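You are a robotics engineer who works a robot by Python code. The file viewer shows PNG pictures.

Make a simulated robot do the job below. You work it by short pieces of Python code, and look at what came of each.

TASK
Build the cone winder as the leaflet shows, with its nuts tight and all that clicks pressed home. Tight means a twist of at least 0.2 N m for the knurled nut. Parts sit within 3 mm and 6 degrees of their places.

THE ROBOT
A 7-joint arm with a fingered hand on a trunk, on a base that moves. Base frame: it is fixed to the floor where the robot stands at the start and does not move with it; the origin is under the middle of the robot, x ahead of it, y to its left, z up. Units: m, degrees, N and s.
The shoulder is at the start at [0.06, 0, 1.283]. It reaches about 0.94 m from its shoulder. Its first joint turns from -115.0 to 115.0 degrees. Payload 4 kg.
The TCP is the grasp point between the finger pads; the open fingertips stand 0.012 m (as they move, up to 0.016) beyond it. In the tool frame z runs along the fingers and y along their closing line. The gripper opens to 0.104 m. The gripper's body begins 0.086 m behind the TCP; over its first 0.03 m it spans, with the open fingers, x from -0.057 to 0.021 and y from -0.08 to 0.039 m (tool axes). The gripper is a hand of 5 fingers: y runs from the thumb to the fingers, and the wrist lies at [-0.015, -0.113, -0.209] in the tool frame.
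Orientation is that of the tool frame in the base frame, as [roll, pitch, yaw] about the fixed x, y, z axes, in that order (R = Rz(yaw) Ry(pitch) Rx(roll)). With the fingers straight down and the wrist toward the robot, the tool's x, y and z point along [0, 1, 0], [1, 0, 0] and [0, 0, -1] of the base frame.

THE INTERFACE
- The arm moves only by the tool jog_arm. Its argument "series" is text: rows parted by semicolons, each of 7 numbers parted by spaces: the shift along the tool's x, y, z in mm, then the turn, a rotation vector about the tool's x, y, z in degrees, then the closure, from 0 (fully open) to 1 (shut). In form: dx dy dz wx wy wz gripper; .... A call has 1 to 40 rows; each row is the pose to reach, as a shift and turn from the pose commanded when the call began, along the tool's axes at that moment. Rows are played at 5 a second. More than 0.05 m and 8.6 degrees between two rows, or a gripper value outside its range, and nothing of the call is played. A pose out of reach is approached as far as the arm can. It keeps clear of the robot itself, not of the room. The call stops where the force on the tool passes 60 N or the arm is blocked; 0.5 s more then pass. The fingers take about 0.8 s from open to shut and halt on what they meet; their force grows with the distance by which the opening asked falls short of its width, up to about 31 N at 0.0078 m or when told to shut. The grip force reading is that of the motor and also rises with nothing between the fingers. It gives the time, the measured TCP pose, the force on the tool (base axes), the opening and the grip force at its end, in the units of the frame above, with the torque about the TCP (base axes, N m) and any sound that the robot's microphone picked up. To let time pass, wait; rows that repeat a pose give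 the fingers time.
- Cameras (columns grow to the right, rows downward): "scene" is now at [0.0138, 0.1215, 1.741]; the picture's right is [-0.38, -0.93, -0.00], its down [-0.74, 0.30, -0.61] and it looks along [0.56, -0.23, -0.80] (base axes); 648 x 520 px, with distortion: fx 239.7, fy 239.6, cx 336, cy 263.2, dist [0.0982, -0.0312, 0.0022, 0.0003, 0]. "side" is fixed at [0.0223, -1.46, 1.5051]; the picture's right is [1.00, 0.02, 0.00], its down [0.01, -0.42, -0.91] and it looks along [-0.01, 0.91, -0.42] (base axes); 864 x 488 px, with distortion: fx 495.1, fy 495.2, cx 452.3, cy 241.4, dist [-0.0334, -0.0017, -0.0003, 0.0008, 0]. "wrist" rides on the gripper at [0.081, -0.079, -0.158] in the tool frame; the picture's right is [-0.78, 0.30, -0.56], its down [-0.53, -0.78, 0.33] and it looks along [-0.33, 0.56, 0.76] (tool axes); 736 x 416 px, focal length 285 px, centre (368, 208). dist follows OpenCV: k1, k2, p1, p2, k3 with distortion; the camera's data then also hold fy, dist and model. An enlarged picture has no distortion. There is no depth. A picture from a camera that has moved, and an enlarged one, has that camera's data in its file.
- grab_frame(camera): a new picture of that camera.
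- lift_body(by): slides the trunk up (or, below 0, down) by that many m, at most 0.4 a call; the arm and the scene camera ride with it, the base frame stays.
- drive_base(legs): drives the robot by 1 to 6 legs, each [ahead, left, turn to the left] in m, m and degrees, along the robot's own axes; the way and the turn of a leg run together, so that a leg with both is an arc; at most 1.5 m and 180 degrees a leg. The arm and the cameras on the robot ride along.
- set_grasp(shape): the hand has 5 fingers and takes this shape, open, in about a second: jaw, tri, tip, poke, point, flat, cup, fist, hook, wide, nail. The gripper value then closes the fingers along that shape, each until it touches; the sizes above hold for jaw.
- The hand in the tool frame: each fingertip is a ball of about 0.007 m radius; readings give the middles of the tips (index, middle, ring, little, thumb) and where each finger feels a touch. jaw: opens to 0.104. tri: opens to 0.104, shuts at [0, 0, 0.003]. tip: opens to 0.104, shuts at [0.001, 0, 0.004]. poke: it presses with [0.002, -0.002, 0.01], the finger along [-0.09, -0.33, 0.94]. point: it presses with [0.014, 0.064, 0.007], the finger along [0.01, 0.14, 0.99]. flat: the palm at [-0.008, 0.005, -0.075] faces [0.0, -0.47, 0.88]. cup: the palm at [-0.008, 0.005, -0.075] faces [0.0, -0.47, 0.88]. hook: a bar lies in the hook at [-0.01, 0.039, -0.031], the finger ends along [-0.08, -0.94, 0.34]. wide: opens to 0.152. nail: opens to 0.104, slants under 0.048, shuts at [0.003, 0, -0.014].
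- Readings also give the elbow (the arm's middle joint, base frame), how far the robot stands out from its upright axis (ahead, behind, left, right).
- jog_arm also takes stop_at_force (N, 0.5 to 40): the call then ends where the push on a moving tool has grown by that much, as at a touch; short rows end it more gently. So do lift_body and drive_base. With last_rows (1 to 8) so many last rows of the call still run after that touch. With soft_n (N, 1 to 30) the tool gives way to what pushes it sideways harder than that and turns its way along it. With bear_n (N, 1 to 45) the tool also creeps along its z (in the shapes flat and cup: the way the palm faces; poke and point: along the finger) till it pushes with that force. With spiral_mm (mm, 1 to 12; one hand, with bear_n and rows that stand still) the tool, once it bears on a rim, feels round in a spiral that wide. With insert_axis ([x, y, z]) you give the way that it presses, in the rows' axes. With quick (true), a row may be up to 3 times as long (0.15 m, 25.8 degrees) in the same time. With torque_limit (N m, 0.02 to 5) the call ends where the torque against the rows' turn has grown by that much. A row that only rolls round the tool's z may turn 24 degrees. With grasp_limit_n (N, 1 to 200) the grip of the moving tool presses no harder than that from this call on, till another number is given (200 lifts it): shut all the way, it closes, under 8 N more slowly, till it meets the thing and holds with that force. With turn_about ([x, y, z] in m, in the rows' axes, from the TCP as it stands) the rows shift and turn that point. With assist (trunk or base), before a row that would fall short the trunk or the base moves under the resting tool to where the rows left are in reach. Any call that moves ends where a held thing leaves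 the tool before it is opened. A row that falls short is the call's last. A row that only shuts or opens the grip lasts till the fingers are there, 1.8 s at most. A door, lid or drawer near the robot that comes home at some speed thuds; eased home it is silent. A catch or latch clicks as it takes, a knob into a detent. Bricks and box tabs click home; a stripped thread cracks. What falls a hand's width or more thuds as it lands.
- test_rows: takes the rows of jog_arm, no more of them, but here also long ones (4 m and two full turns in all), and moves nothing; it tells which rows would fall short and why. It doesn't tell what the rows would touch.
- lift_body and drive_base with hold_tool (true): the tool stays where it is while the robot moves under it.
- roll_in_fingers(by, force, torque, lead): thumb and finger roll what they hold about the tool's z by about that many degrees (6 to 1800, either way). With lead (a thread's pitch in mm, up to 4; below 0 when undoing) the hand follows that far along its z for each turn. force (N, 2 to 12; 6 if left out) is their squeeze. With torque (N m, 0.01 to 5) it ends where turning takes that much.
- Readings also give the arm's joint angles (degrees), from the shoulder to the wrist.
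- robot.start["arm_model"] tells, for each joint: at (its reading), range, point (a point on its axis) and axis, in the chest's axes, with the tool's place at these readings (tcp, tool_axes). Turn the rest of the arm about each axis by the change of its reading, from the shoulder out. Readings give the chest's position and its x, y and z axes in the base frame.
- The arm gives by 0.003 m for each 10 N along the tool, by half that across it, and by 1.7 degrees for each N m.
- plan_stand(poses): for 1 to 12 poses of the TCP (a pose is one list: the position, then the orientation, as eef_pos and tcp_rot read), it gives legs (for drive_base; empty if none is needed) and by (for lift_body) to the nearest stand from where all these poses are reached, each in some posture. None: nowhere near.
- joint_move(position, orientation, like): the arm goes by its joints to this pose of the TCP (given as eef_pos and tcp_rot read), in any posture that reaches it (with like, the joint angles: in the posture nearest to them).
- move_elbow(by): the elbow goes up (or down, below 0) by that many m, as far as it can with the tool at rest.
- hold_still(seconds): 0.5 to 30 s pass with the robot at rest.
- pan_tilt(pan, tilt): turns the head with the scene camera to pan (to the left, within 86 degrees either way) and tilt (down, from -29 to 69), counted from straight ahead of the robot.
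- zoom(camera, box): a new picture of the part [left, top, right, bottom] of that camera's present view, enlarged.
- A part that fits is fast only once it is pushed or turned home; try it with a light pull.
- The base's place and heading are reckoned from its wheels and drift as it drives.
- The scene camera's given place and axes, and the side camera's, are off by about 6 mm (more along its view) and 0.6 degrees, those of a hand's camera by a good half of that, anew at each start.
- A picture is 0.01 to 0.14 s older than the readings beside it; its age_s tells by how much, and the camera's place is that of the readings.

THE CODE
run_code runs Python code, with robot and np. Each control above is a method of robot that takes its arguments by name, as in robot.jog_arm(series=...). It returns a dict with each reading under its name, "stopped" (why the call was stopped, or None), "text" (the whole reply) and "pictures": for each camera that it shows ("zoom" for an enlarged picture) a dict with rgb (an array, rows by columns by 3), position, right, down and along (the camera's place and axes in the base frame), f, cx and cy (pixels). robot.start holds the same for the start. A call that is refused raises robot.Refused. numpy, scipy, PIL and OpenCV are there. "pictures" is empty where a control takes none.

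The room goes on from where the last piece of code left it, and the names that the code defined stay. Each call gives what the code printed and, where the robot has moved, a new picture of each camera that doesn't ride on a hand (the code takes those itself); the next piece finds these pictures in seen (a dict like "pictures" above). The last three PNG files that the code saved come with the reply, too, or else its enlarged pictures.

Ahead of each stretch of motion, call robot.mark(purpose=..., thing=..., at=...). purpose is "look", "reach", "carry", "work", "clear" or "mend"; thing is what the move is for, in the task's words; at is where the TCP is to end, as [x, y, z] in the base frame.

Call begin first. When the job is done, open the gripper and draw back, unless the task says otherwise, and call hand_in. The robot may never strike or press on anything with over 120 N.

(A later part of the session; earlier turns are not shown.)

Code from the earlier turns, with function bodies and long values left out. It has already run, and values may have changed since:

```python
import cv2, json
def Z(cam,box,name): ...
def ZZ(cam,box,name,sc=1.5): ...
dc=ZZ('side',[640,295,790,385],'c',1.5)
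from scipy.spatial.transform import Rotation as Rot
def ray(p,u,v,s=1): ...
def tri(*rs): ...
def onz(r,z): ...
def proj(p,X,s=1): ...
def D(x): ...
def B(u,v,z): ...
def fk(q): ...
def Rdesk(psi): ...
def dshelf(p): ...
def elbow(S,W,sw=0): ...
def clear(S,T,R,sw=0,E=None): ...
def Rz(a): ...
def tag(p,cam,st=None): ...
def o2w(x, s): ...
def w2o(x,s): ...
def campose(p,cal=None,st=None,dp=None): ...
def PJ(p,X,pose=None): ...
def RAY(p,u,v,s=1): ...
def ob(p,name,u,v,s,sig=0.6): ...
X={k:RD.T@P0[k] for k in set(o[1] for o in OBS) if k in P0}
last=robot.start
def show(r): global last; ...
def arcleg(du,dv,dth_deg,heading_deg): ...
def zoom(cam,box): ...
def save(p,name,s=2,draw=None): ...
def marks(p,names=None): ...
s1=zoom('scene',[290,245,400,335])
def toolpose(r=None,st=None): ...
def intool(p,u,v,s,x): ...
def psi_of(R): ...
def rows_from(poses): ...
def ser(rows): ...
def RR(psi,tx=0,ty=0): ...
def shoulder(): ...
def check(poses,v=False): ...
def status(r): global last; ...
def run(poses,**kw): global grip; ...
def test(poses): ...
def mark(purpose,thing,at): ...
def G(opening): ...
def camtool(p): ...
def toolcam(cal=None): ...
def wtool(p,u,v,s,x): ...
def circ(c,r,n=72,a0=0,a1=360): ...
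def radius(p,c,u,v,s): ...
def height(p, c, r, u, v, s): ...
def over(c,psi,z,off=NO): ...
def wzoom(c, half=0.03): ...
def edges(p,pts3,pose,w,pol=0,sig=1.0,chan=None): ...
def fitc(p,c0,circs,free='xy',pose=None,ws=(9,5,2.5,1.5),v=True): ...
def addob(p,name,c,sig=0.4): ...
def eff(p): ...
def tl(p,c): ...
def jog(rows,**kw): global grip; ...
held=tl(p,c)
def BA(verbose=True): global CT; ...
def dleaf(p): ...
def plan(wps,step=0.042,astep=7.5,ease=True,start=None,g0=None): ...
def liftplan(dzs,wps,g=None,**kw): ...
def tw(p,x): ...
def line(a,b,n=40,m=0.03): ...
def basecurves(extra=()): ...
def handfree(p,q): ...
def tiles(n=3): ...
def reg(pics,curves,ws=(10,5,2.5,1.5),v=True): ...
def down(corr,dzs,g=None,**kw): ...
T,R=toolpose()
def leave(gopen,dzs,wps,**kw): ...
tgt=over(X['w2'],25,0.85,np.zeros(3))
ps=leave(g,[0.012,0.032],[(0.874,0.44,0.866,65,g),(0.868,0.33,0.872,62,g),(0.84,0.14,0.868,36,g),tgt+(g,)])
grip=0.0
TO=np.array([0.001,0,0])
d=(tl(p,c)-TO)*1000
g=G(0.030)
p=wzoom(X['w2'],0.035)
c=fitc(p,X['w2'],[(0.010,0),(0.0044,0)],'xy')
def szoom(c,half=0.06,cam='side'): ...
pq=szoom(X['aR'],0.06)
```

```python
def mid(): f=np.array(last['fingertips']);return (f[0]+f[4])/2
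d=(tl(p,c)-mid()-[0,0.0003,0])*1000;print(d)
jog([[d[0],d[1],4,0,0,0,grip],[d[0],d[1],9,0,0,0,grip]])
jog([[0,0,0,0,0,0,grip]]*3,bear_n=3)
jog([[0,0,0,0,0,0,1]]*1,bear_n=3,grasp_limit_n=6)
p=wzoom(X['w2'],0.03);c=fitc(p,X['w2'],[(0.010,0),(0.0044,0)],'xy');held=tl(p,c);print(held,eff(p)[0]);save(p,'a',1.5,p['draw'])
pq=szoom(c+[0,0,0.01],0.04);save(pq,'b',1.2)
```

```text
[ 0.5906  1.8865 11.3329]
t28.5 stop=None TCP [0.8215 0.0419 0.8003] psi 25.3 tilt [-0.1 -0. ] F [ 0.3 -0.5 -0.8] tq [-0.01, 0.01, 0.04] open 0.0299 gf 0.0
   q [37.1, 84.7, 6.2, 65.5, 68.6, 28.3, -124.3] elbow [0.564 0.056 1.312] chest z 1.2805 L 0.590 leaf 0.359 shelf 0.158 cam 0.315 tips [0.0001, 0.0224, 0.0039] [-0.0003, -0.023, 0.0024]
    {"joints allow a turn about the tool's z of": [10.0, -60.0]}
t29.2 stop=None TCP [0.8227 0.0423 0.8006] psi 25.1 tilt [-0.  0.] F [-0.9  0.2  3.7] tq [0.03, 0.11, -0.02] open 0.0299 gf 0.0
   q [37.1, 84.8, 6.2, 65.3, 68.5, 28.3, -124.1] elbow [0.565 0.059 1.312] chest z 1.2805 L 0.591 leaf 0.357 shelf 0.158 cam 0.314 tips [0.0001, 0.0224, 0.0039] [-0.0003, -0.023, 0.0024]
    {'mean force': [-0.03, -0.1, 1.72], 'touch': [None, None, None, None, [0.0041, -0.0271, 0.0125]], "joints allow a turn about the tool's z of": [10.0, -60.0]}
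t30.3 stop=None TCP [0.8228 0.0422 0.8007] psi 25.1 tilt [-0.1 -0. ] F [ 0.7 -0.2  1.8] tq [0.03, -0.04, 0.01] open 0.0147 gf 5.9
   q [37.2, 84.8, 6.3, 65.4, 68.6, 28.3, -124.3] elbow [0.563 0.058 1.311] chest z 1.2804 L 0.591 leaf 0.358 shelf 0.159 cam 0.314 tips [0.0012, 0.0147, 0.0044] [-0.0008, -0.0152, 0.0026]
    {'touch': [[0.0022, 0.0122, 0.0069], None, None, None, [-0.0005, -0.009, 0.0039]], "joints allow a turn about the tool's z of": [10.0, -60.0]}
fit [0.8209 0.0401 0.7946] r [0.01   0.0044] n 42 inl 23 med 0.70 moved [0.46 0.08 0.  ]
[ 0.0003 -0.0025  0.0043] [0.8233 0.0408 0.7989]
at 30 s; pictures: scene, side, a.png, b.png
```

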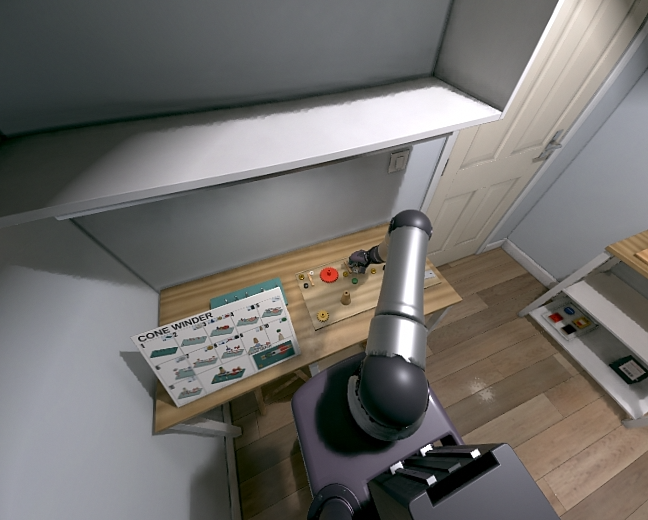

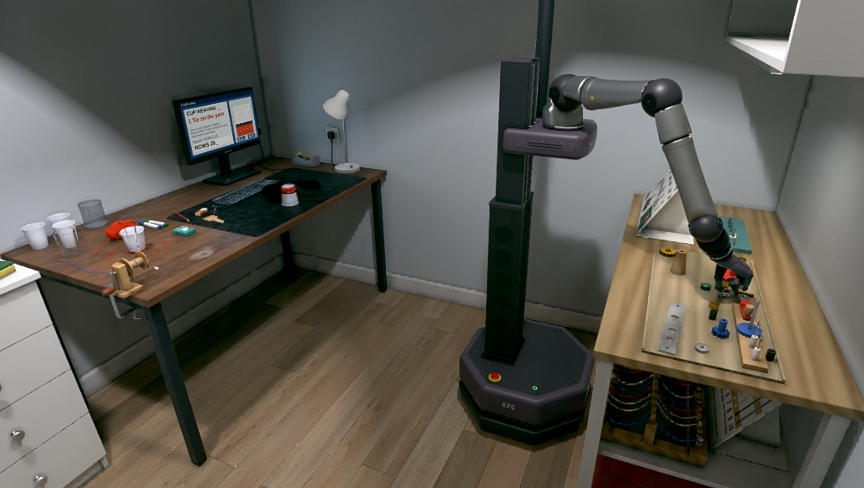

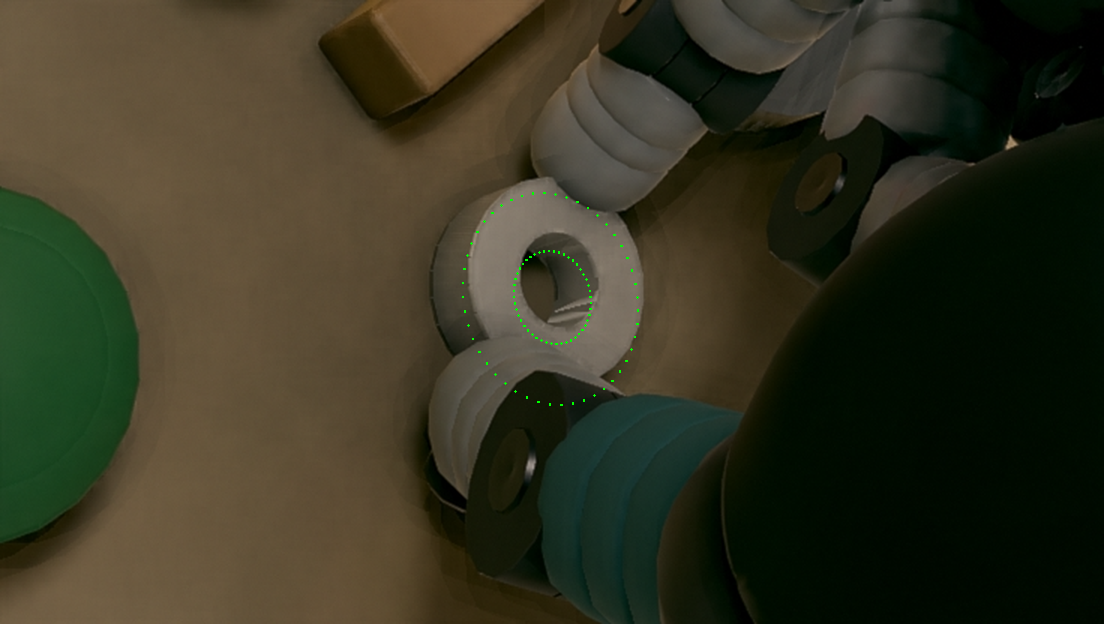

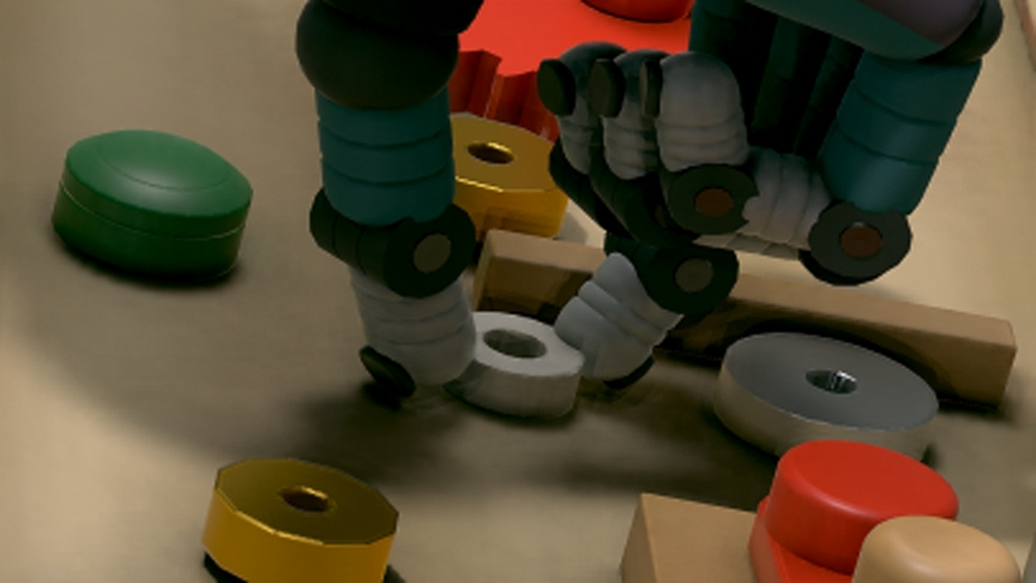

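```python
def ring(c,ax,r,dz=0,n=48,a0=0,a1=360):
    Rr=Rot.from_rotvec([ax[0],ax[1],0]).as_matrix()
    return np.array(c)+circ([0,0,dz],r,n,a0,a1)@Rr.T
def fitt(p,c0,circs,free='xy',ax0=(0,0),pose=None,ws=(4,2.5,1.5),search=0.003,v=True,zs=0.001,tilts=0.15,mask=None):
    """like fitc with a coarse search first and optional tilt (t). circs: (r,dz) whole, (r,dz,'near') the arc facing the camera, (r,dz0,dz1,'side') the outline"""
    pose=campose(p) if pose is None else pose
    c=np.array(c0,float);ax=np.array(ax0,float);rs=np.array([k[0] for k in circs],float)
    def curves(c,ax,rs):
        az=np.degrees(np.arctan2(*(pose[0]-c)[[1,0]]));out=[]
        for k,r in zip(circs,rs):
            if k[-1]=='near': out.append(ring(c,ax,r,k[1],24,az-80,az+80))
            elif k[-1]=='far': out.append(ring(c,ax,r,k[1],24,az+100,az+260))
            elif k[-1] in('side+','side-'):
                hd=np.linalg.norm((pose[0]-c)[:2]);a=az+(1 if k[-1]=='side+' else -1)*np.degrees(np.arccos(r/hd))
                out.append(line(ring(c,ax,r,k[1],2,a,a+1)[0],ring(c,ax,r,k[2],2,a,a+1)[0],16))
            else: out.append(ring(c,ax,r,k[1]))
        return out
    if search:
        if 'gx' not in p:
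            I=gaussian_filter(np.sqrt(p['rgb'].astype(float)+8),(1.3,1.3,0));p['gy'],p['gx']=np.gradient(I,axis=(0,1))
        qs=[PJ(p,cv_,pose) for cv_ in curves(c,ax,rs)];ns=[]
        for q in qs: t=np.gradient(q,axis=0);t/=np.linalg.norm(t,axis=1)[:,None];ns.append(np.c_[t[:,1],-t[:,0]])
        q=np.concatenate(qs);n=np.concatenate(ns);best=(-1,None);H,W_=p['rgb'].shape[:2];q0=PJ(p,c,pose)
        for dx in np.arange(-search,search+1e-9,0.0002):
            for dy in np.arange(-search,search+1e-9,0.0002):
                s=q+PJ(p,c+[dx,dy,0],pose)-q0;i=np.clip(s[:,1].astype(int),0,H-1);j=np.clip(s[:,0].astype(int),0,W_-1)
                sc=np.minimum(np.linalg.norm(p['gx'][i,j]*n[:,:1]+p['gy'][i,j]*n[:,1:],axis=1),0.5).sum()
                if sc>best[0]: best=(sc,(dx,dy))
        c[:2]+=best[1]
    cz=c[2]
    def un(x): return c+[x[0],x[1],x[2]*('z' in free)],ax+x[3:5]*('t' in free),rs+x[5:]*('r' in free)
    for w_ in ws:
        E=[edges(p,cv_,pose,w_) for cv_ in curves(c,ax,rs)]
        def res(x):
            a=un(x)
            return np.r_[np.concatenate([np.sum((PJ(p,cv_,pose)-e[0])*e[1],1)[e[2]] for cv_,e in zip(curves(*a),E)]),(c[2]+x[2]-cz)/zs*0.7,(ax+x[3:5]-ax0)/tilts*0.7,x[5:]/0.01]
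        s=least_squares(res,np.zeros(5+len(rs)),x_scale=[1e-4]*3+[.01]*2+[1e-4]*len(rs),loss='cauchy',f_scale=max(0.4,w_/5));c,ax,rs=un(s.x)
    e=s.fun[:-3-len(rs)]
    if v: print('fit',c,'tilt',np.round(np.degrees(ax),1),'r',rs,'n',len(e),'inl',int((np.abs(e)<0.8).sum()),'moved',np.round((c-c0)*1e3,2))
    p['draw']=p.get('draw',[])+[(PJ(p,cv_,pose),(0,255,0)) for cv_ in curves(c,ax,rs)]
    return c,ax
WASH=[(0.010,0),(0.0044,0),(0.010,-0.0077,'near')]
p['draw']=[];c,ax=fitt(p,c,WASH,'xyt');held=tl(p,c);print(held)
mark('carry','second white washer',(0.874,0.581,0.857))
jog([[0,0,-8,0,0,0,1],[0,0,-16,0,0,0,1]])
T,R=toolpose();p=wzoom(T+R@held,0.03);c,ax=fitt(p,tw(p,held),WASH,'xyt');print(tl(p,c));save(p,'a',1.5,p['draw'])
pq=szoom(c,0.04);save(pq,'b',1.2)
```

```text
fit [0.8226 0.0409 0.7946] tilt [ 0.9 -1.2] r [0.01   0.0044 0.01  ] n 99 inl 87 moved [1.67 0.86 0.  ]
[ 0.0004 -0.0006  0.0043]
t31.5 stop=stopped in row 2: the held thing left the tool; the commanded pose is now the measured one TCP [0.8224 0.0414 0.8141] psi 25.1 tilt [-0.  0.] F [ 1.2 -0.2  0.1] tq [-0.02, 0.0, -0.02] open 0.0 gf 4.9
   q [37.3, 82.6, 6.2, 67.3, 68.1, 28.4, -123.7] elbow [0.565 0.06  1.328] chest z 1.2805 L 0.585 leaf 0.361 shelf 0.149 cam 0.314 tips [0.0007, 0.0059, 0.0053] [0.0003, -0.0066, 0.0034]
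    {"joints allow a turn about the tool's z of": [10.0, -70.0], 'stopped in row 2': 'the held thing left the tool; the commanded pose is now the measured one'}
fit [0.8192 0.0382 0.8093] tilt [-3.   4.9] r [0.01   0.0044 0.01  ] n 58 inl 41 moved [-2.15 -2.41  0.  ]
[-0.0008 -0.0036  0.0043]
at 32 s; pictures: scene, side, a.png, b.png
```

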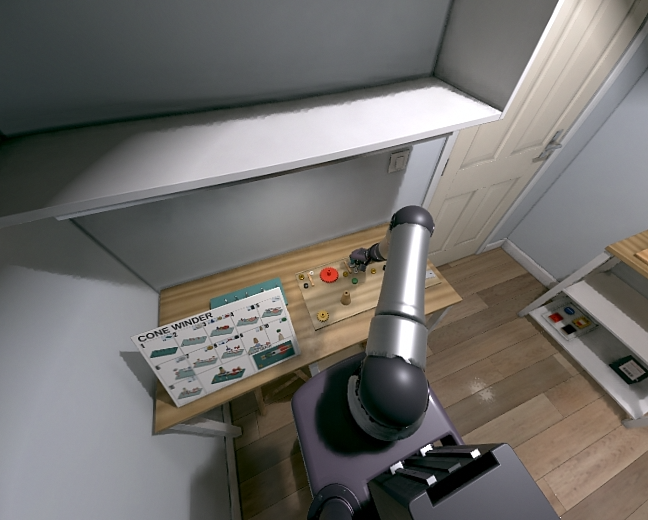

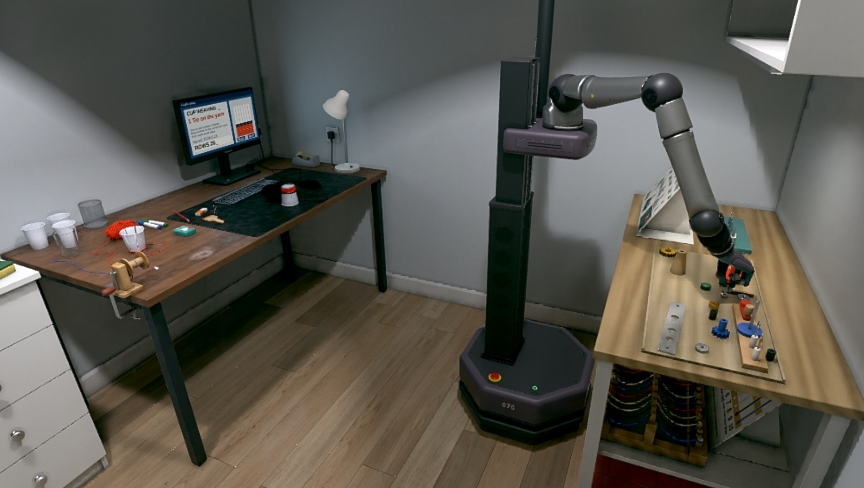

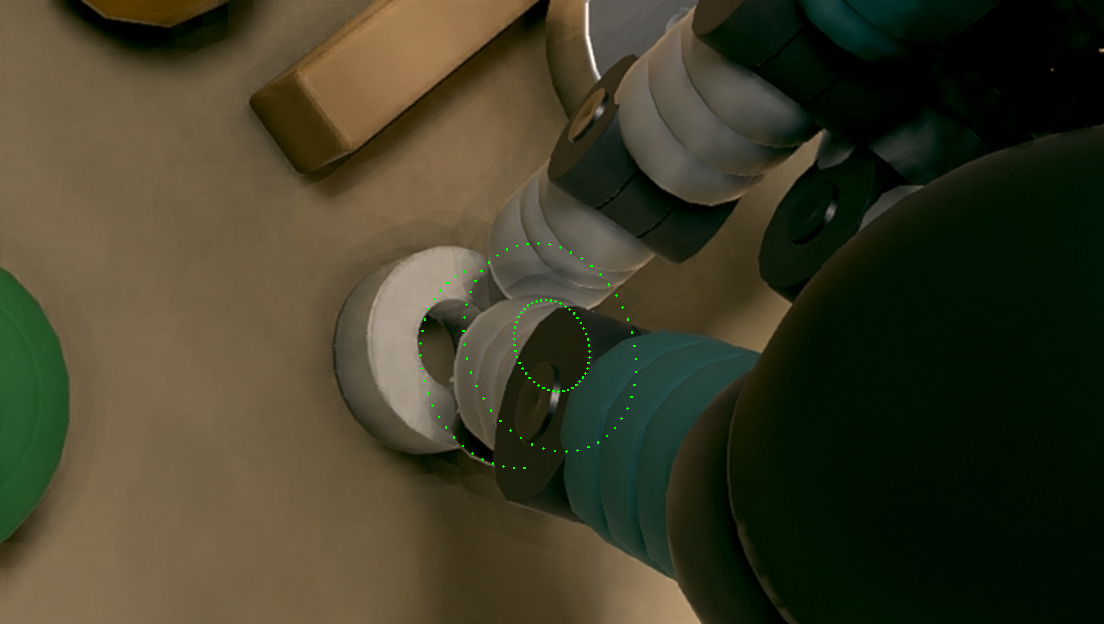

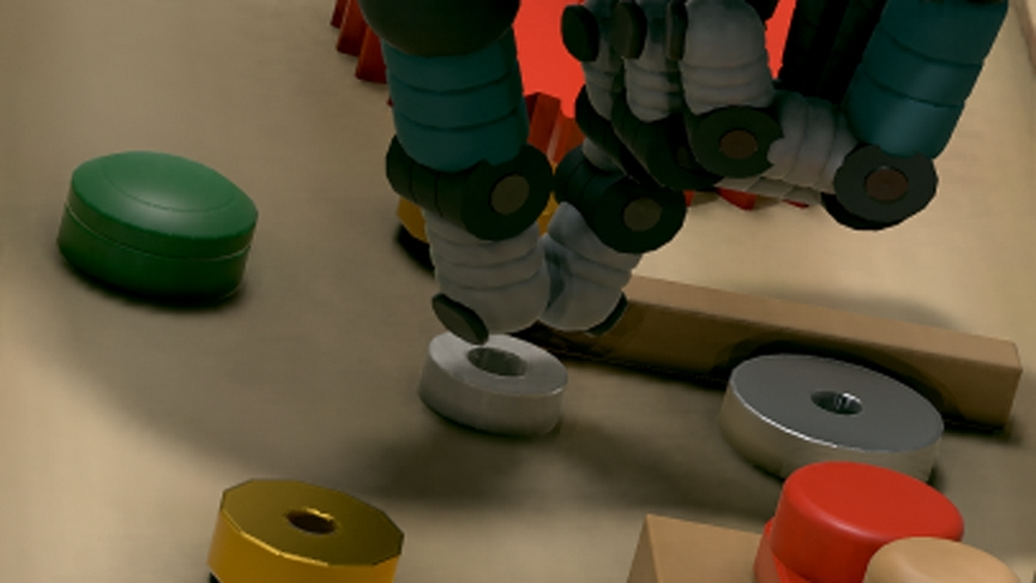

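```python
p['draw']=[];c,ax=fitt(p,X['w2']+[0.001,0,0],WASH,'xy');X['w2b']=c
# neighbours' sizes
q=pp_=None
s2=szoom(np.array([0.86,0.2,0.79]),0.075,'scene');save(s2,'a',2,marks(s2))
s3=szoom(np.array([0.89,0.25,0.79]),0.04,'side');save(s3,'b',1.5,marks(s3))
```

```text
fit [0.8192 0.0412 0.7946] tilt [0. 0.] r [0.01   0.0044 0.01  ] n 88 inl 77 moved [-2.3   1.25  0.  ]
at 32 s; pictures: a.png, b.png
```

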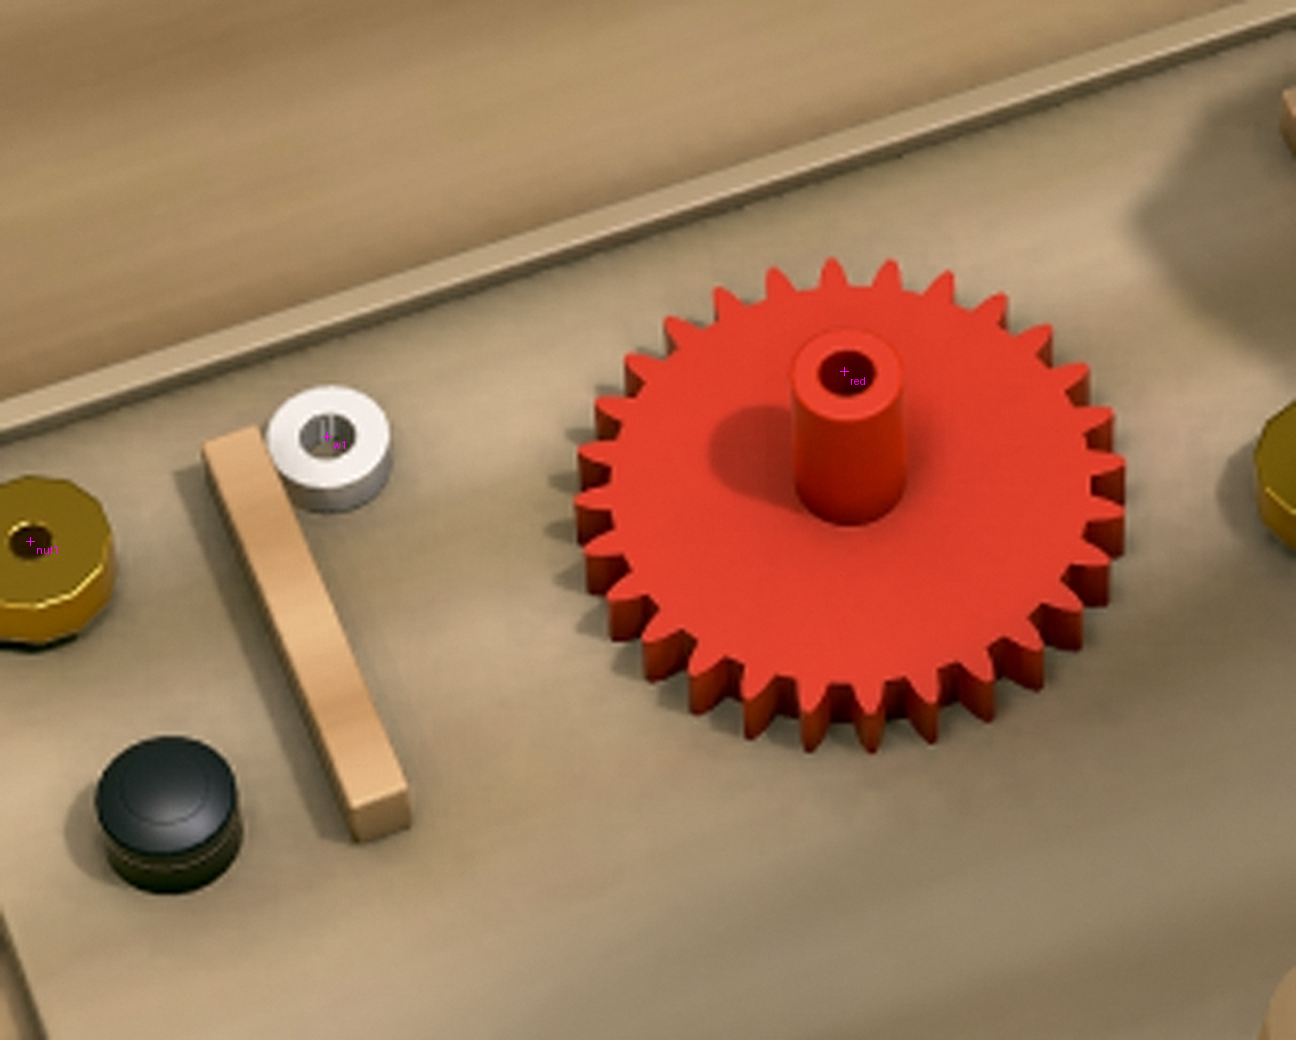

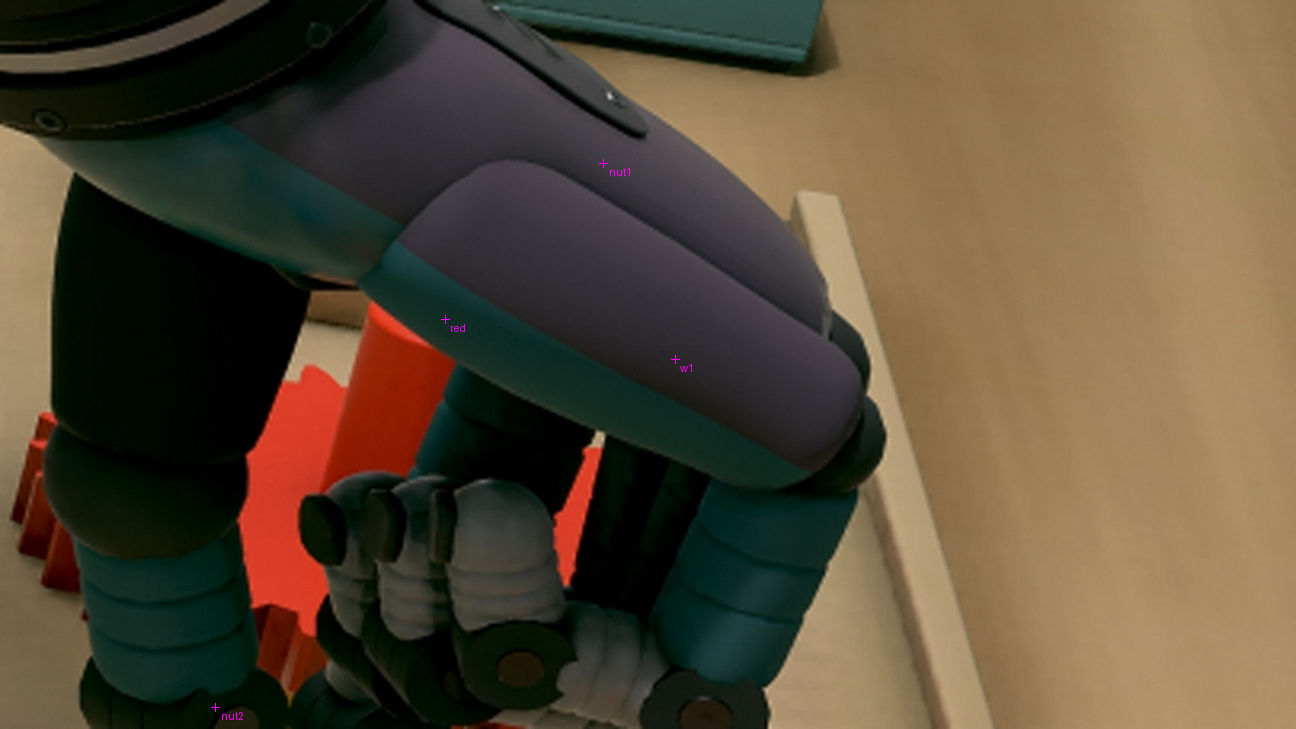

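```python
ZT=0.7872
def vheight(p,foot,top,s):
    a=onz(RAY(p,*foot,s),ZT);o,d=RAY(p,*top,s);t=(a[:2]-o[:2])@d[:2]/(d[:2]@d[:2]);return a,(o+t*d)[2]-ZT
print('bar',vheight(s2,(411,826),(407,788),2),vheight(s2,(358,842),(353,806),2))
print('rim',vheight(s3,(790,217),(799,191),1.5),vheight(dc,(1198,692),(1201,684),1.5))
for uv in [(290,352),(640,237)]: print('rim foot',onz(RAY(s2,*uv,2),ZT))
for uv in [(202,443),(259,426),(407,788),(353,806)]: print('bar top',onz(RAY(s2,*uv,2),ZT+0.010))
print('red r',[radius(s2,X['red']*[1,1,0]+[0,0,ZT+0.012],*q,2) for q in [(578,452),(1125,461),(832,258),(872,713)]],'red th',vheight(s2,(872,753),(872,713),2),'hub',radius(s2,X['red'],792,375,2),X['red'],X['w1'])
g_=onz(RAY(s1,760,411,2),ZT+0.015);print('green',g_,radius(s1,g_-[0,0,0.003],795,418,2),'black',onz(RAY(s2,165,790,2),ZT+0.016))
print('disc',radius(pp_ or s1,X['disc1'],748,226,2),X['disc1'],'nut',radius(s2,X['nut1'],110,535,2),X['nut1'])
OBJ={'bar1':('box',0.8225,0.897,0.2528,0.2618,ZT+0.010),'bar2':('box',0.8215,0.896,0.063,0.072,ZT+0.010),'rim':('box',0.9115,0.918,-0.31,0.32,ZT+0.005),'rack':('box',0.834,0.884,-0.287,-0.012,0.7998),
'green':('cyl',0.7705,0.072,0.015,ZT+0.013),'disc1':('cyl',*X['disc1'][:2],0.015,X['disc1'][2]),'nut2':('cyl',*X['nut2'][:2],0.0135,X['nut2'][2]),'nut3':('cyl',*X['nut3'][:2],0.0135,X['nut3'][2]),'nut1':('cyl',*X['nut1'][:2],0.0135,X['nut1'][2]),
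'black':('cyl',0.833,0.288,0.0115,ZT+0.016),'redg':('cyl',*X['red'][:2],0.0455,ZT+0.012),'redh':('cyl',*X['red'][:2],0.009,X['red'][2]),'cone':('cyl',*X['cone'][:2],0.021,X['cone'][2]),
'yellow':('cyl',*X['yellow'][:2],0.027,X['yellow'][2]),'sp1':('cyl',*X['sp1'][:2],0.009,X['sp1'][2]),'sp2':('cyl',*X['sp2'][:2],0.009,X['sp2'][2]),'blueg':('cyl',*X['blue'][:2],0.021,ZT+0.012),'blueh':('cyl',*X['blue'][:2],0.009,X['blue'][2]),
'disc2':('cyl',*X['disc2'][:2],0.015,X['disc2'][2]),'crankh':('cyl',0.859,-0.033,0.012,0.82),'crankk':('cyl',0.859,-0.086,0.010,0.84),'plat':('cyl',*X['spindle'][:2],0.027,0.809),'shaft':('cyl',*X['spindle'][:2],0.004,X['spindle'][2]),
'g1b':('cyl',*X['g1'][:2],0.007,0.831),'g1r':('box',X['g1'][0]-.002,X['g1'][0]+.002,X['g1'][1]-.0085,X['g1'][1]+.0085,0.872),'g2b':('cyl',*X['g2'][:2],0.007,0.831),'g2r':('box',X['g2'][0]-.002,X['g2'][0]+.002,X['g2'][1]-.0085,X['g2'][1]+.0085,0.872),
'w1':('cyl',*X['w1'][:2],0.01,0.795),'w2':('cyl',*X['w2b'][:2],0.01,0.795)}
def odist(o,P):
    if o[0]=='box': h=np.hypot(np.maximum(0,np.maximum(o[1]-P[:,0],P[:,0]-o[2])),np.maximum(0,np.maximum(o[3]-P[:,1],P[:,1]-o[4])))
    else: h=np.maximum(0,np.hypot(P[:,0]-o[1],P[:,1]-o[2])-o[3])
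    return np.hypot(h,np.maximum(0,P[:,2]-o[-1]))
def handpts(shape,op):
    e=(op-0.031)/2
    if shape=='nail':
        ch=[([(.002,.0227+e,-.0137),(.003,.039+e,-.022),(.004,.0517+e*.7,-.0417),(.006,.036,-.0735)],.0073),([(.002,-.0244-e,-.0144),(.002,-.047-e,-.024),(0,-.045-e*.5,-.058),(0,-.05,-.1)],.0085)]
    else:
        ch=[([(.001,.0225+e,.0038),(.002,.033+e*.8,-.008),(.004,.046+e*.3,-.031),(.006,.036,-.0735)],.0073),([(0,-.0235-e,.0025),(0,-.031-e*.85,-.017),(0,-.033-e*.5,-.053),(0,-.045,-.1)],.0085)]
    ch+=[([(-.0085,-.0036,-.0474),(-.009,.002,-.0315),(-.01,.030,-.027),(-.01,.034,-.075)],.008),([(-.0246,-.0068,-.0556),(-.026,0,-.035),(-.028,.026,-.031),(-.028,.03,-.077)],.008),([(-.0373,-.008,-.0617),(-.04,-.002,-.04),(-.044,.017,-.04),(-.046,.02,-.079)],.008),
         ([(-.044,.01,-.09),(-.04,-.05,-.125)],.014),([(-.02,.02,-.085),(-.015,-.05,-.125)],.016),([(.004,.025,-.085),(.005,-.05,-.125)],.016)]
    P=[];r=[];lab=[]
    for nm,(pts,rr) in zip(['index','thumb','mid','ring','little','palm','palm','palm'],ch):
        for a,b in zip(pts[:-1],pts[1:]): P.append(line(a,b,9,0));r+=[rr]*9;lab+=[nm]*9
    return np.concatenate(P),np.array(r),lab
def handclear(T,R,shape,op,skip=(),objs=None):
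    P,r,lab=handpts(shape,op);P=np.array(T)+P@R.T;out=[]
    for k,o in (objs or OBJ).items():
        if k in skip: continue
        d=odist(o,P)-r;i=d.argmin();out.append((round(d[i]*1000,1),k,lab[i]))
    return sorted(out)[:3]
for psi in (-60,-25,-15,-10,-5,0,10,20,30,40):
    print(psi,'w2',handclear(over(X['w2b'],psi,ZT-0.0057)[:3],Rdesk(psi),'nail',0.028,['w2']),' w1',handclear(over(X['w1'],psi,ZT-0.0057)[:3],Rdesk(psi),'nail',0.026,['w1']))
```

```text
bar (array([0.8217, 0.254 , 0.7872]), np.float64(0.011208114315063633)) (array([0.8221, 0.2627, 0.7872]), np.float64(0.010672823563669054))
rim (array([0.9161, 0.3162, 0.7872]), np.float64(0.004328156635573399)) (array([ 0.9128, -0.3015,  0.7872]), np.float64(0.0027618293096444146))
rim foot [0.9155 0.2419 0.7872]
rim foot [0.9154 0.1803 0.7872]
bar top [0.8968 0.2624 0.7972]
bar top [0.8964 0.2528 0.7972]
bar top [0.8224 0.2537 0.7972]
bar top [0.8225 0.2626 0.7972]
red r [np.float64(0.04389747854042536), np.float64(0.0445631598052845), np.float64(0.04359862996943569), np.float64(0.04516271807521597)] red th (array([0.8065, 0.1821, 0.7872]), np.float64(0.011730022578473887)) hub 0.0083161363501325 [0.8494 0.1688 0.8283] [0.892  0.2428 0.7946]
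green [0.7706 0.072  0.8022] 0.014200995518107537 black [0.8327 0.2893 0.8032]
disc 0.015174230002605074 [0.8686 0.0475 0.7946] nut 0.012621831580266729 [0.8868 0.2941 0.8006]
-60 w2 [(np.float64(5.1), 'green', 'thumb'), (np.float64(5.2), 'bar2', 'thumb'), (np.float64(8.3), 'nut2', 'thumb')]  w1 [(np.float64(-8.5), 'bar1', 'thumb'), (np.float64(0.8), 'nut1', 'thumb'), (np.float64(1.0), 'rim', 'index')]
-25 w2 [(np.float64(-4.0), 'green', 'thumb'), (np.float64(6.5), 'disc1', 'index'), (np.float64(11.8), 'rack', 'ring')]  w1 [(np.float64(-8.5), 'bar1', 'thumb'), (np.float64(-4.3), 'rim', 'index'), (np.float64(12.8), 'redg', 'ring')]
-15 w2 [(np.float64(-1.3), 'green', 'thumb'), (np.float64(2.2), 'disc1', 'index'), (np.float64(13.5), 'rack', 'ring')]  w1 [(np.float64(-5.3), 'bar1', 'thumb'), (np.float64(-4.3), 'rim', 'index'), (np.float64(14.0), 'redg', 'ring')]
-10 w2 [(np.float64(0.8), 'disc1', 'index'), (np.float64(1.4), 'green', 'thumb'), (np.float64(14.9), 'rack', 'little')]  w1 [(np.float64(-4.3), 'rim', 'index'), (np.float64(-3.2), 'bar1', 'thumb'), (np.float64(14.4), 'redg', 'little')]
-5 w2 [(np.float64(-0.1), 'disc1', 'index'), (np.float64(4.8), 'green', 'thumb'), (np.float64(14.5), 'rack', 'little')]  w1 [(np.float64(-4.3), 'rim', 'index'), (np.float64(-0.8), 'bar1', 'thumb'), (np.float64(14.7), 'redg', 'little')]
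0 w2 [(np.float64(-0.7), 'disc1', 'index'), (np.float64(8.4), 'green', 'thumb'), (np.float64(14.1), 'bar2', 'index')]  w1 [(np.float64(-4.3), 'rim', 'index'), (np.float64(1.5), 'bar1', 'thumb'), (np.float64(15.3), 'redg', 'little')]
10 w2 [(np.float64(-0.8), 'disc1', 'index'), (np.float64(8.2), 'bar2', 'index'), (np.float64(15.2), 'crankh', 'little')]  w1 [(np.float64(-4.3), 'rim', 'index'), (np.float64(5.2), 'bar1', 'thumb'), (np.float64(13.3), 'redg', 'thumb')]
20 w2 [(np.float64(0.4), 'disc1', 'index'), (np.float64(2.7), 'bar2', 'index'), (np.float64(17.5), 'rack', 'little')]  w1 [(np.float64(-4.3), 'rim', 'index'), (np.float64(6.4), 'redg', 'thumb'), (np.float64(7.6), 'bar1', 'index')]
30 w2 [(np.float64(-1.5), 'bar2', 'index'), (np.float64(3.4), 'disc1', 'index'), (np.float64(19.1), 'rack', 'little')]  w1 [(np.float64(-4.0), 'rim', 'index'), (np.float64(0.8), 'redg', 'thumb'), (np.float64(5.8), 'bar1', 'index')]
40 w2 [(np.float64(-4.3), 'bar2', 'index'), (np.float64(6.4), 'disc1', 'mid'), (np.float64(18.2), 'nut2', 'index')]  w1 [(np.float64(-2.8), 'rim', 'index'), (np.float64(-2.3), 'redg', 'thumb'), (np.float64(3.7), 'bar1', 'index')]
at 32 s; pictures: none, as the robot has not moved
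```

```python
OBJ['rim']=('box',0.9145,0.921,-0.31,0.32,ZT+0.004)
for k in('bar1','bar2'): OBJ[k]=OBJ[k][:-1]+(ZT+0.0108,)
NO=np.array([0.0022,-0.0008,0]);off=NO+[0,0.0013,0]
tgt=over(X['w2b'],21,0.826,off)
mark('mend','second white washer',over(X['w2b'],21,0.7815,off))
run(plan([tgt+(0.6,)]))
status(robot.set_grasp(shape='nail'));grip=0.0
g=G(0.028);T,R=toolpose();tgt=over(X['w2b'],21,0.796,off)
ps=[(np.r_[tgt[:2],z],Rdesk(21),g) for z in (0.824,0.819,0.810,0.801,0.796)]
run(ps)
p=wzoom(X['w2b'],0.035);c,ax=fitt(p,X['w2b'],WASH,'xy');print(tl(p,c),mid());save(p,'a',1.5,p['draw'])
pq=szoom(c+[0,0,0.015],0.045);save(pq,'b',1.2)
```

```text
t32.4 stop=None TCP [0.8193 0.0401 0.8262] psi 20.8 tilt [-0.1  0.1] F [-0.2  0.2  0.7] tq [0.02, -0.01, 0.02] open 0.0369 gf 0.1
   q [38.6, 80.2, 8.1, 71.0, 70.9, 24.8, -124.3] elbow [0.557 0.052 1.34 ] chest z 1.2804 L 0.571 leaf 0.362 shelf 0.151 cam 0.307 tips [-0.0002, 0.0271, 0.0039] [0.0001, -0.0281, 0.0034]
    {"joints allow a turn about the tool's z of": [10.0, -70.0]}
t33.3 stop=None TCP [0.8192 0.0401 0.8262] psi 20.8 tilt [0.  0.1] F [ 0.  -0.1 -0.1] tq [-0.02, 0.0, 0.0] open 0.1034 gf 0.1
   q [38.6, 80.2, 8.0, 71.0, 70.9, 24.8, -124.3] elbow [0.557 0.052 1.34 ] chest z 1.2805 L 0.571 leaf 0.362 shelf 0.151 cam 0.307 tips [-0.0001, 0.0594, 0.0019] [-0.0003, -0.0594, 0.0017]
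t34.8 stop=None TCP [0.8191 0.0381 0.7962] psi 20.8 tilt [0.  0.1] F [0.6 0.2 0.5] tq [0.02, 0.0, 0.03] open 0.0345 gf 0.0
   q [39.0, 84.8, 8.8, 67.0, 70.7, 24.4, -125.4] elbow [0.557 0.049 1.313] chest z 1.2805 L 0.585 leaf 0.359 shelf 0.164 cam 0.310 tips [0.003, 0.0207, -0.0141] [0.0017, -0.0251, -0.0151]
    {"joints allow a turn about the tool's z of": [10.0, -70.0]}
fit [0.8204 0.0417 0.7946] tilt [0. 0.] r [0.01   0.0044 0.01  ] n 119 inl 112 moved [1.18 0.5  0.  ]
[0.003  0.0019 0.002 ] [ 0.0024 -0.0022 -0.0146]
at 35 s; pictures: scene, side, a.png, b.png
```

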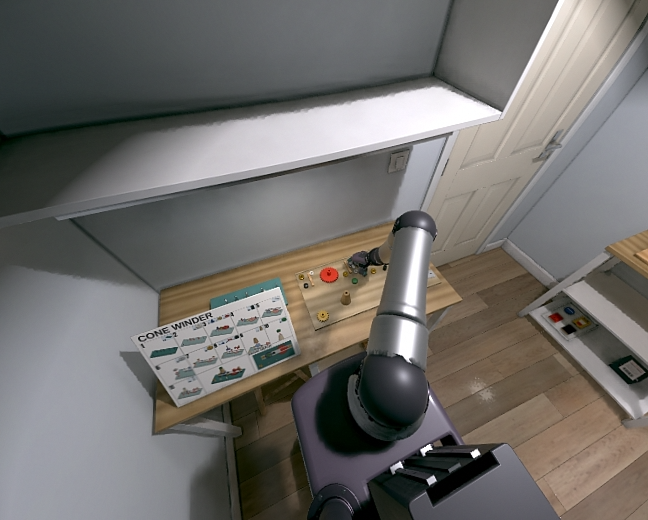

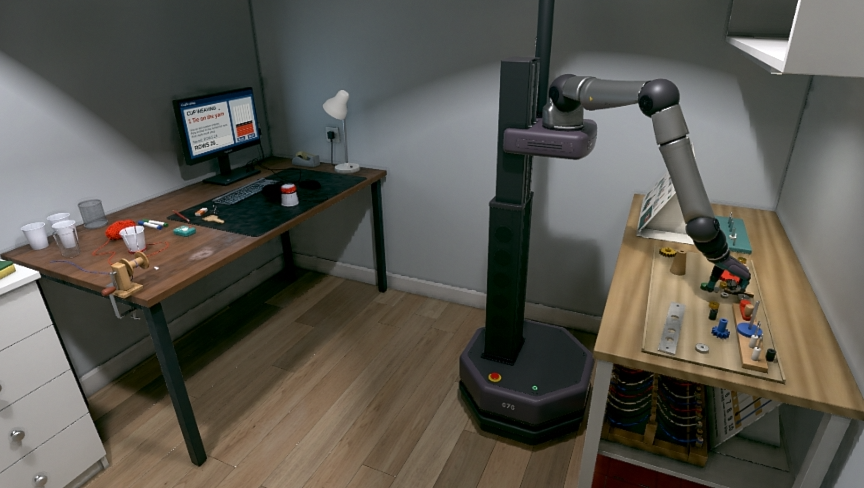

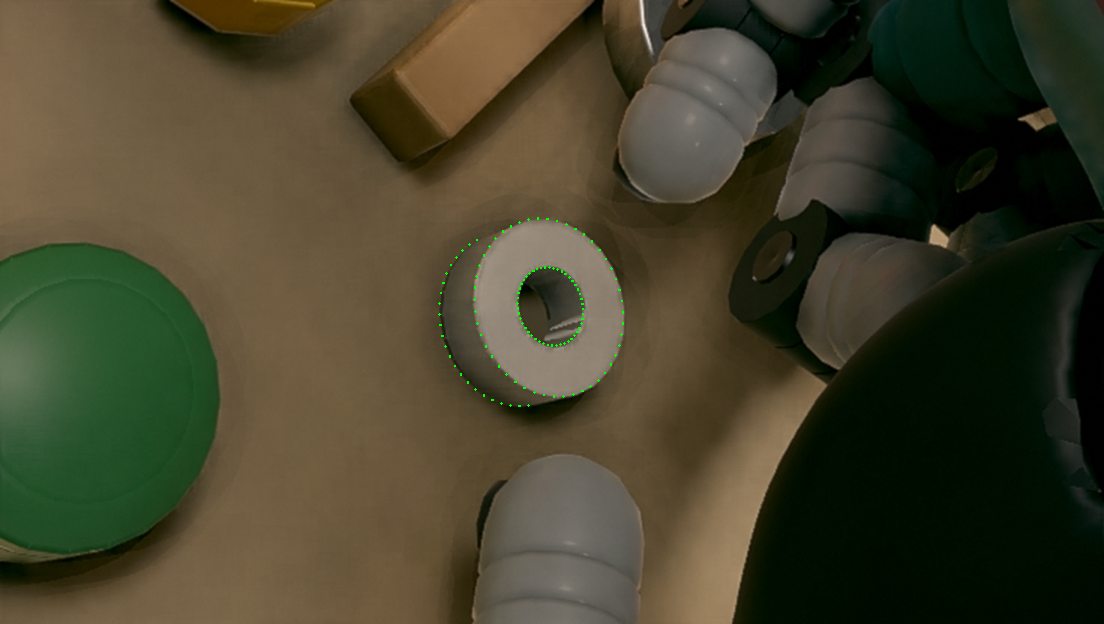

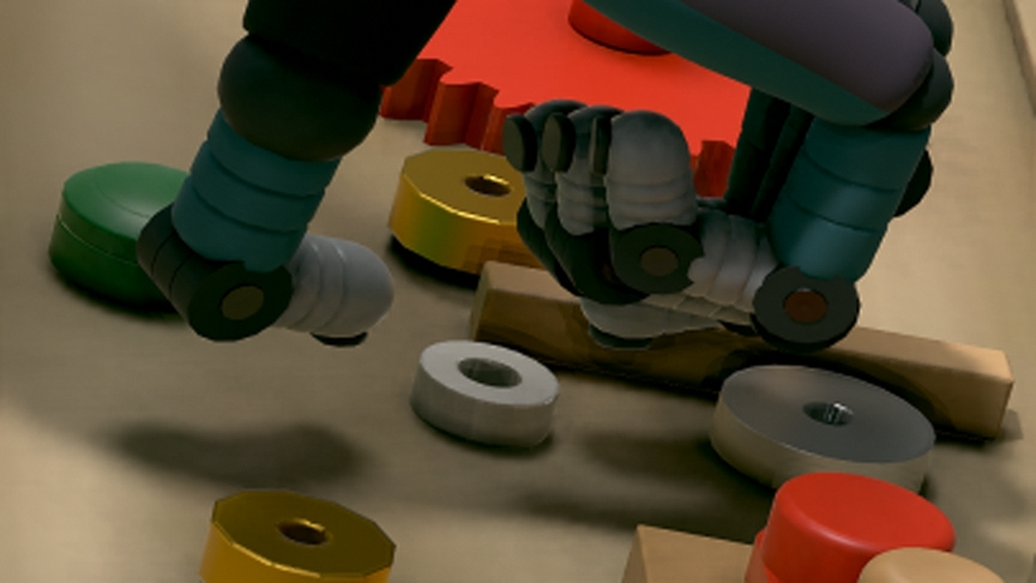

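```python
d=(tl(p,c)-off)*1000;print(d)
jog([[d[0],d[1],6,0,0,0,grip],[d[0],d[1],12.5,0,0,0,grip]])
jog([[0,0,0,0,0,0,grip]]*4,bear_n=3)
jog([[0,0,0,0,0,0,1]]*1,bear_n=3,grasp_limit_n=6)
p=wzoom(X['w2b'],0.03);c,ax=fitt(p,X['w2b'],WASH,'xyt');held=tl(p,c);print(held,eff(p)[0]);save(p,'a',1.5,p['draw'])
```

```text
[0.8422 1.3666 2.0236]
t35.8 stop=None TCP [0.8203 0.0402 0.7843] psi 20.8 tilt [-0.1  0.1] F [-1.1  0.2  3.3] tq [0.0, -0.07, 0.01] open 0.028 gf 0.0
   q [38.9, 86.8, 9.0, 65.2, 70.6, 24.3, -125.6] elbow [0.561 0.049 1.298] chest z 1.2805 L 0.591 leaf 0.356 shelf 0.167 cam 0.309 tips [0.0011, 0.0212, -0.0136] [0.0019, -0.0218, -0.0146]
    {'touch': [[0.0008, 0.0368, -0.0113], None, None, None, None], "joints allow a turn about the tool's z of": [10.0, -60.0]}
t36.9 stop=None TCP [0.8207 0.0403 0.7841] psi 21.0 tilt [-0.3  0. ] F [-1.4  0.2  3.7] tq [0.0, -0.16, 0.05] open 0.0277 gf 0.0
   q [39.0, 86.9, 9.2, 65.0, 70.7, 24.3, -126.0] elbow [0.558 0.047 1.302] chest z 1.2805 L 0.592 leaf 0.357 shelf 0.168 cam 0.309 tips [0.0011, 0.0212, -0.0136] [0.0019, -0.0218, -0.0146]
    {'mean force': [-0.66, 0.37, 3.23], 'touch': [[0.0002, 0.0378, -0.0121], None, None, None, None], "joints allow a turn about the tool's z of": [10.0, -60.0]}
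t38.8 stop=None TCP [0.8197 0.0391 0.7844] psi 20.9 tilt [0. 0.] F [-0.3  0.6  4.4] tq [0.04, 0.01, -0.01] open 0.0137 gf 5.7
   q [38.7, 87.0, 8.9, 64.8, 70.4, 24.3, -125.3] elbow [0.559 0.051 1.298] chest z 1.2805 L 0.591 leaf 0.356 shelf 0.169 cam 0.310 tips [0.0029, 0.0143, -0.0131] [0.0028, -0.0155, -0.0166]
    {'touch': [[0.0008, 0.0089, -0.01], None, None, None, [0.0008, -0.0102, -0.0105]], "joints allow a turn about the tool's z of": [10.0, -60.0]}
fit [0.8172 0.0411 0.7946] tilt [ 0.3 -0.1] r [0.01   0.0044 0.01  ] n 98 inl 82 moved [-1.93 -0.19  0.  ]
[ 0.0039 -0.0014 -0.0128] [0.82   0.038  0.7818]
at 39 s; pictures: scene, side, a.png
```

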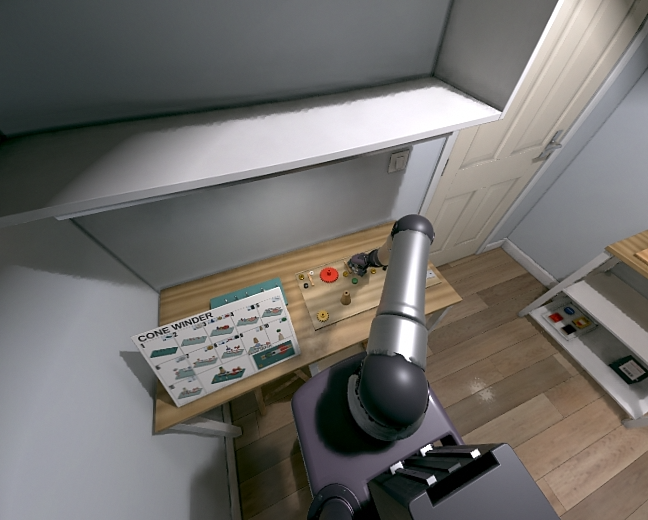

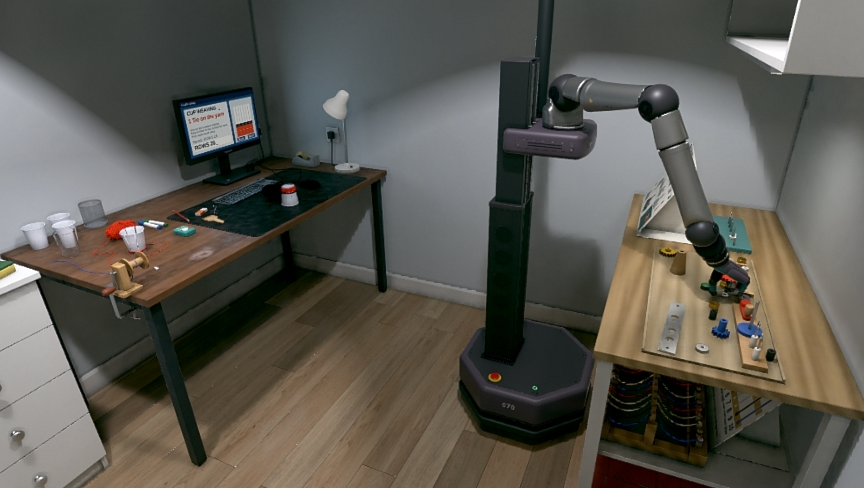

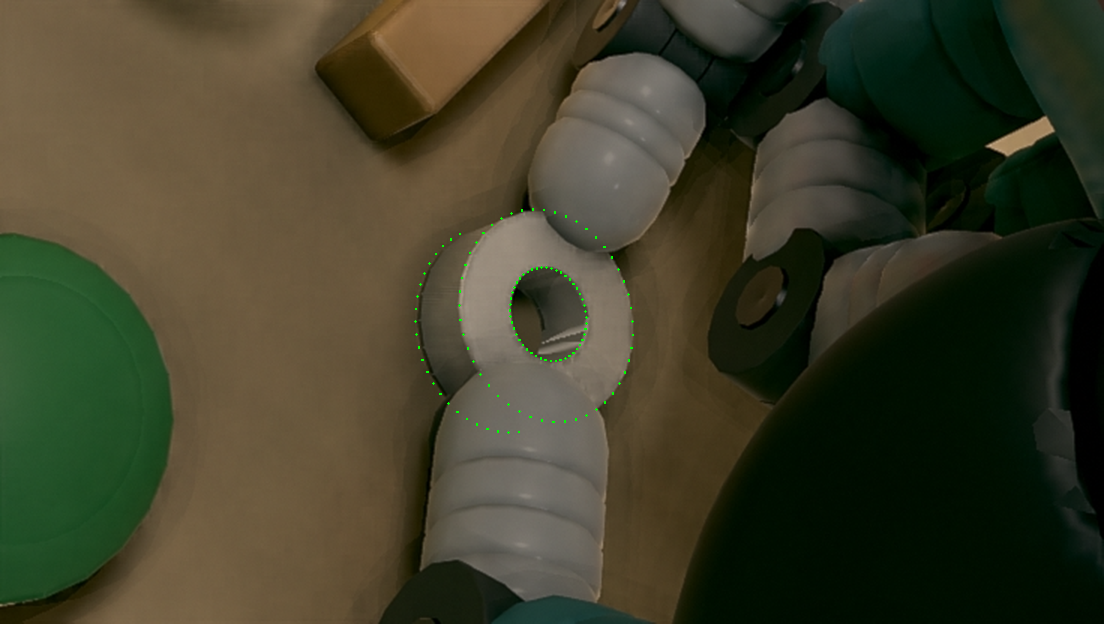

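```python
WASH=[(0.010,0),(0.0044,0),(0.010,-0.007,'near')];ZT=0.7876
def pegfit(p,name,r=0.004,top=0.02,z0=0.0,search=0.002):
    return fitt(p,X[name]+[0,0,z0],[(r,0,'near'),(r,0.001,top,'side+'),(r,0.001,top,'side-')],'xy',search=search)[0]
tgt=over(X['aB'],62,0.8332+0.011-0.006,held)
ps=liftplan([0.008,0.018],[(0.826,0.07,0.845,27,1),(0.85,0.19,0.868,48,1),(0.874,0.37,0.862,62,1),(tgt[0],tgt[1]-0.025,0.853,62,1),tgt+(1,)]);check(ps)
mark('carry','second white washer',tgt);run(ps)
T,R=toolpose()
p=wzoom(T+R@(held+[0,0,0.02]),0.03);c,ax=fitt(p,tw(p,held),WASH,'xyt');print(tl(p,c))
f=pegfit(p,'aB');print('corr',(f-c)*1000);save(p,'a',2,p['draw']+marks(p,['aB','aY','sL']))
dp=reg(tiles(),basecurves());q=dict(p);q['dp']=dp;print('reg: foot',onz(RAY(q,*(PJ(p,f)-0.5)),f[2])-X['aB'],'part',tw(q,tl(p,c))-X['aB'])
save(p,'a',2,p['draw']+marks(p,['aB','aY','sL']))
```

```text
rows 18 Lmax 0.633  forearm-leaflet 0.059  shelf 0.077  cam 0.051
t43.8 stop=None TCP [0.876  0.5817 0.8333] psi 62.1 tilt [-0.1 -0.1] F [ 1.   0.5 -0.1] tq [0.01, 0.0, 0.02] open 0.0134 gf 5.9
   q [-18.1, 86.3, 4.8, 51.7, 56.8, 24.5, -93.9] elbow [0.616 0.378 1.301] chest z 1.2823 L 0.631 leaf 0.055 shelf 0.119 cam 0.062 tips [0.0029, 0.0143, -0.0131] [0.0029, -0.0145, -0.0144]
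    {'touch': [[-0.0002, 0.0094, -0.0075], None, None, None, [-0.0002, -0.0102, -0.0093]], "joints allow a turn about the tool's z of": [120.0, -30.0]}
fit [0.8722 0.5806 0.847 ] tilt [ 2.  -3.3] r [0.01   0.0044 0.01  ] n 95 inl 66 moved [-0.87 -0.77  0.  ]
[ 0.0043 -0.0025 -0.0128]
fit [0.8761 0.5815 0.7947] tilt [0. 0.] r [0.004 0.004 0.004] n 52 inl 47 moved [2.03 0.19 0.  ]
corr [  3.8598   0.9487 -52.3132]
reg dp [-2.15  0.24 -0.01] [-0.006  0.191 -0.126] n 99 inl 93 med 0.25
reg: foot [ 0.0005 -0.0001  0.    ] part [-0.003  -0.0008  0.0514]
at 44 s; pictures: scene, side, a.png
```

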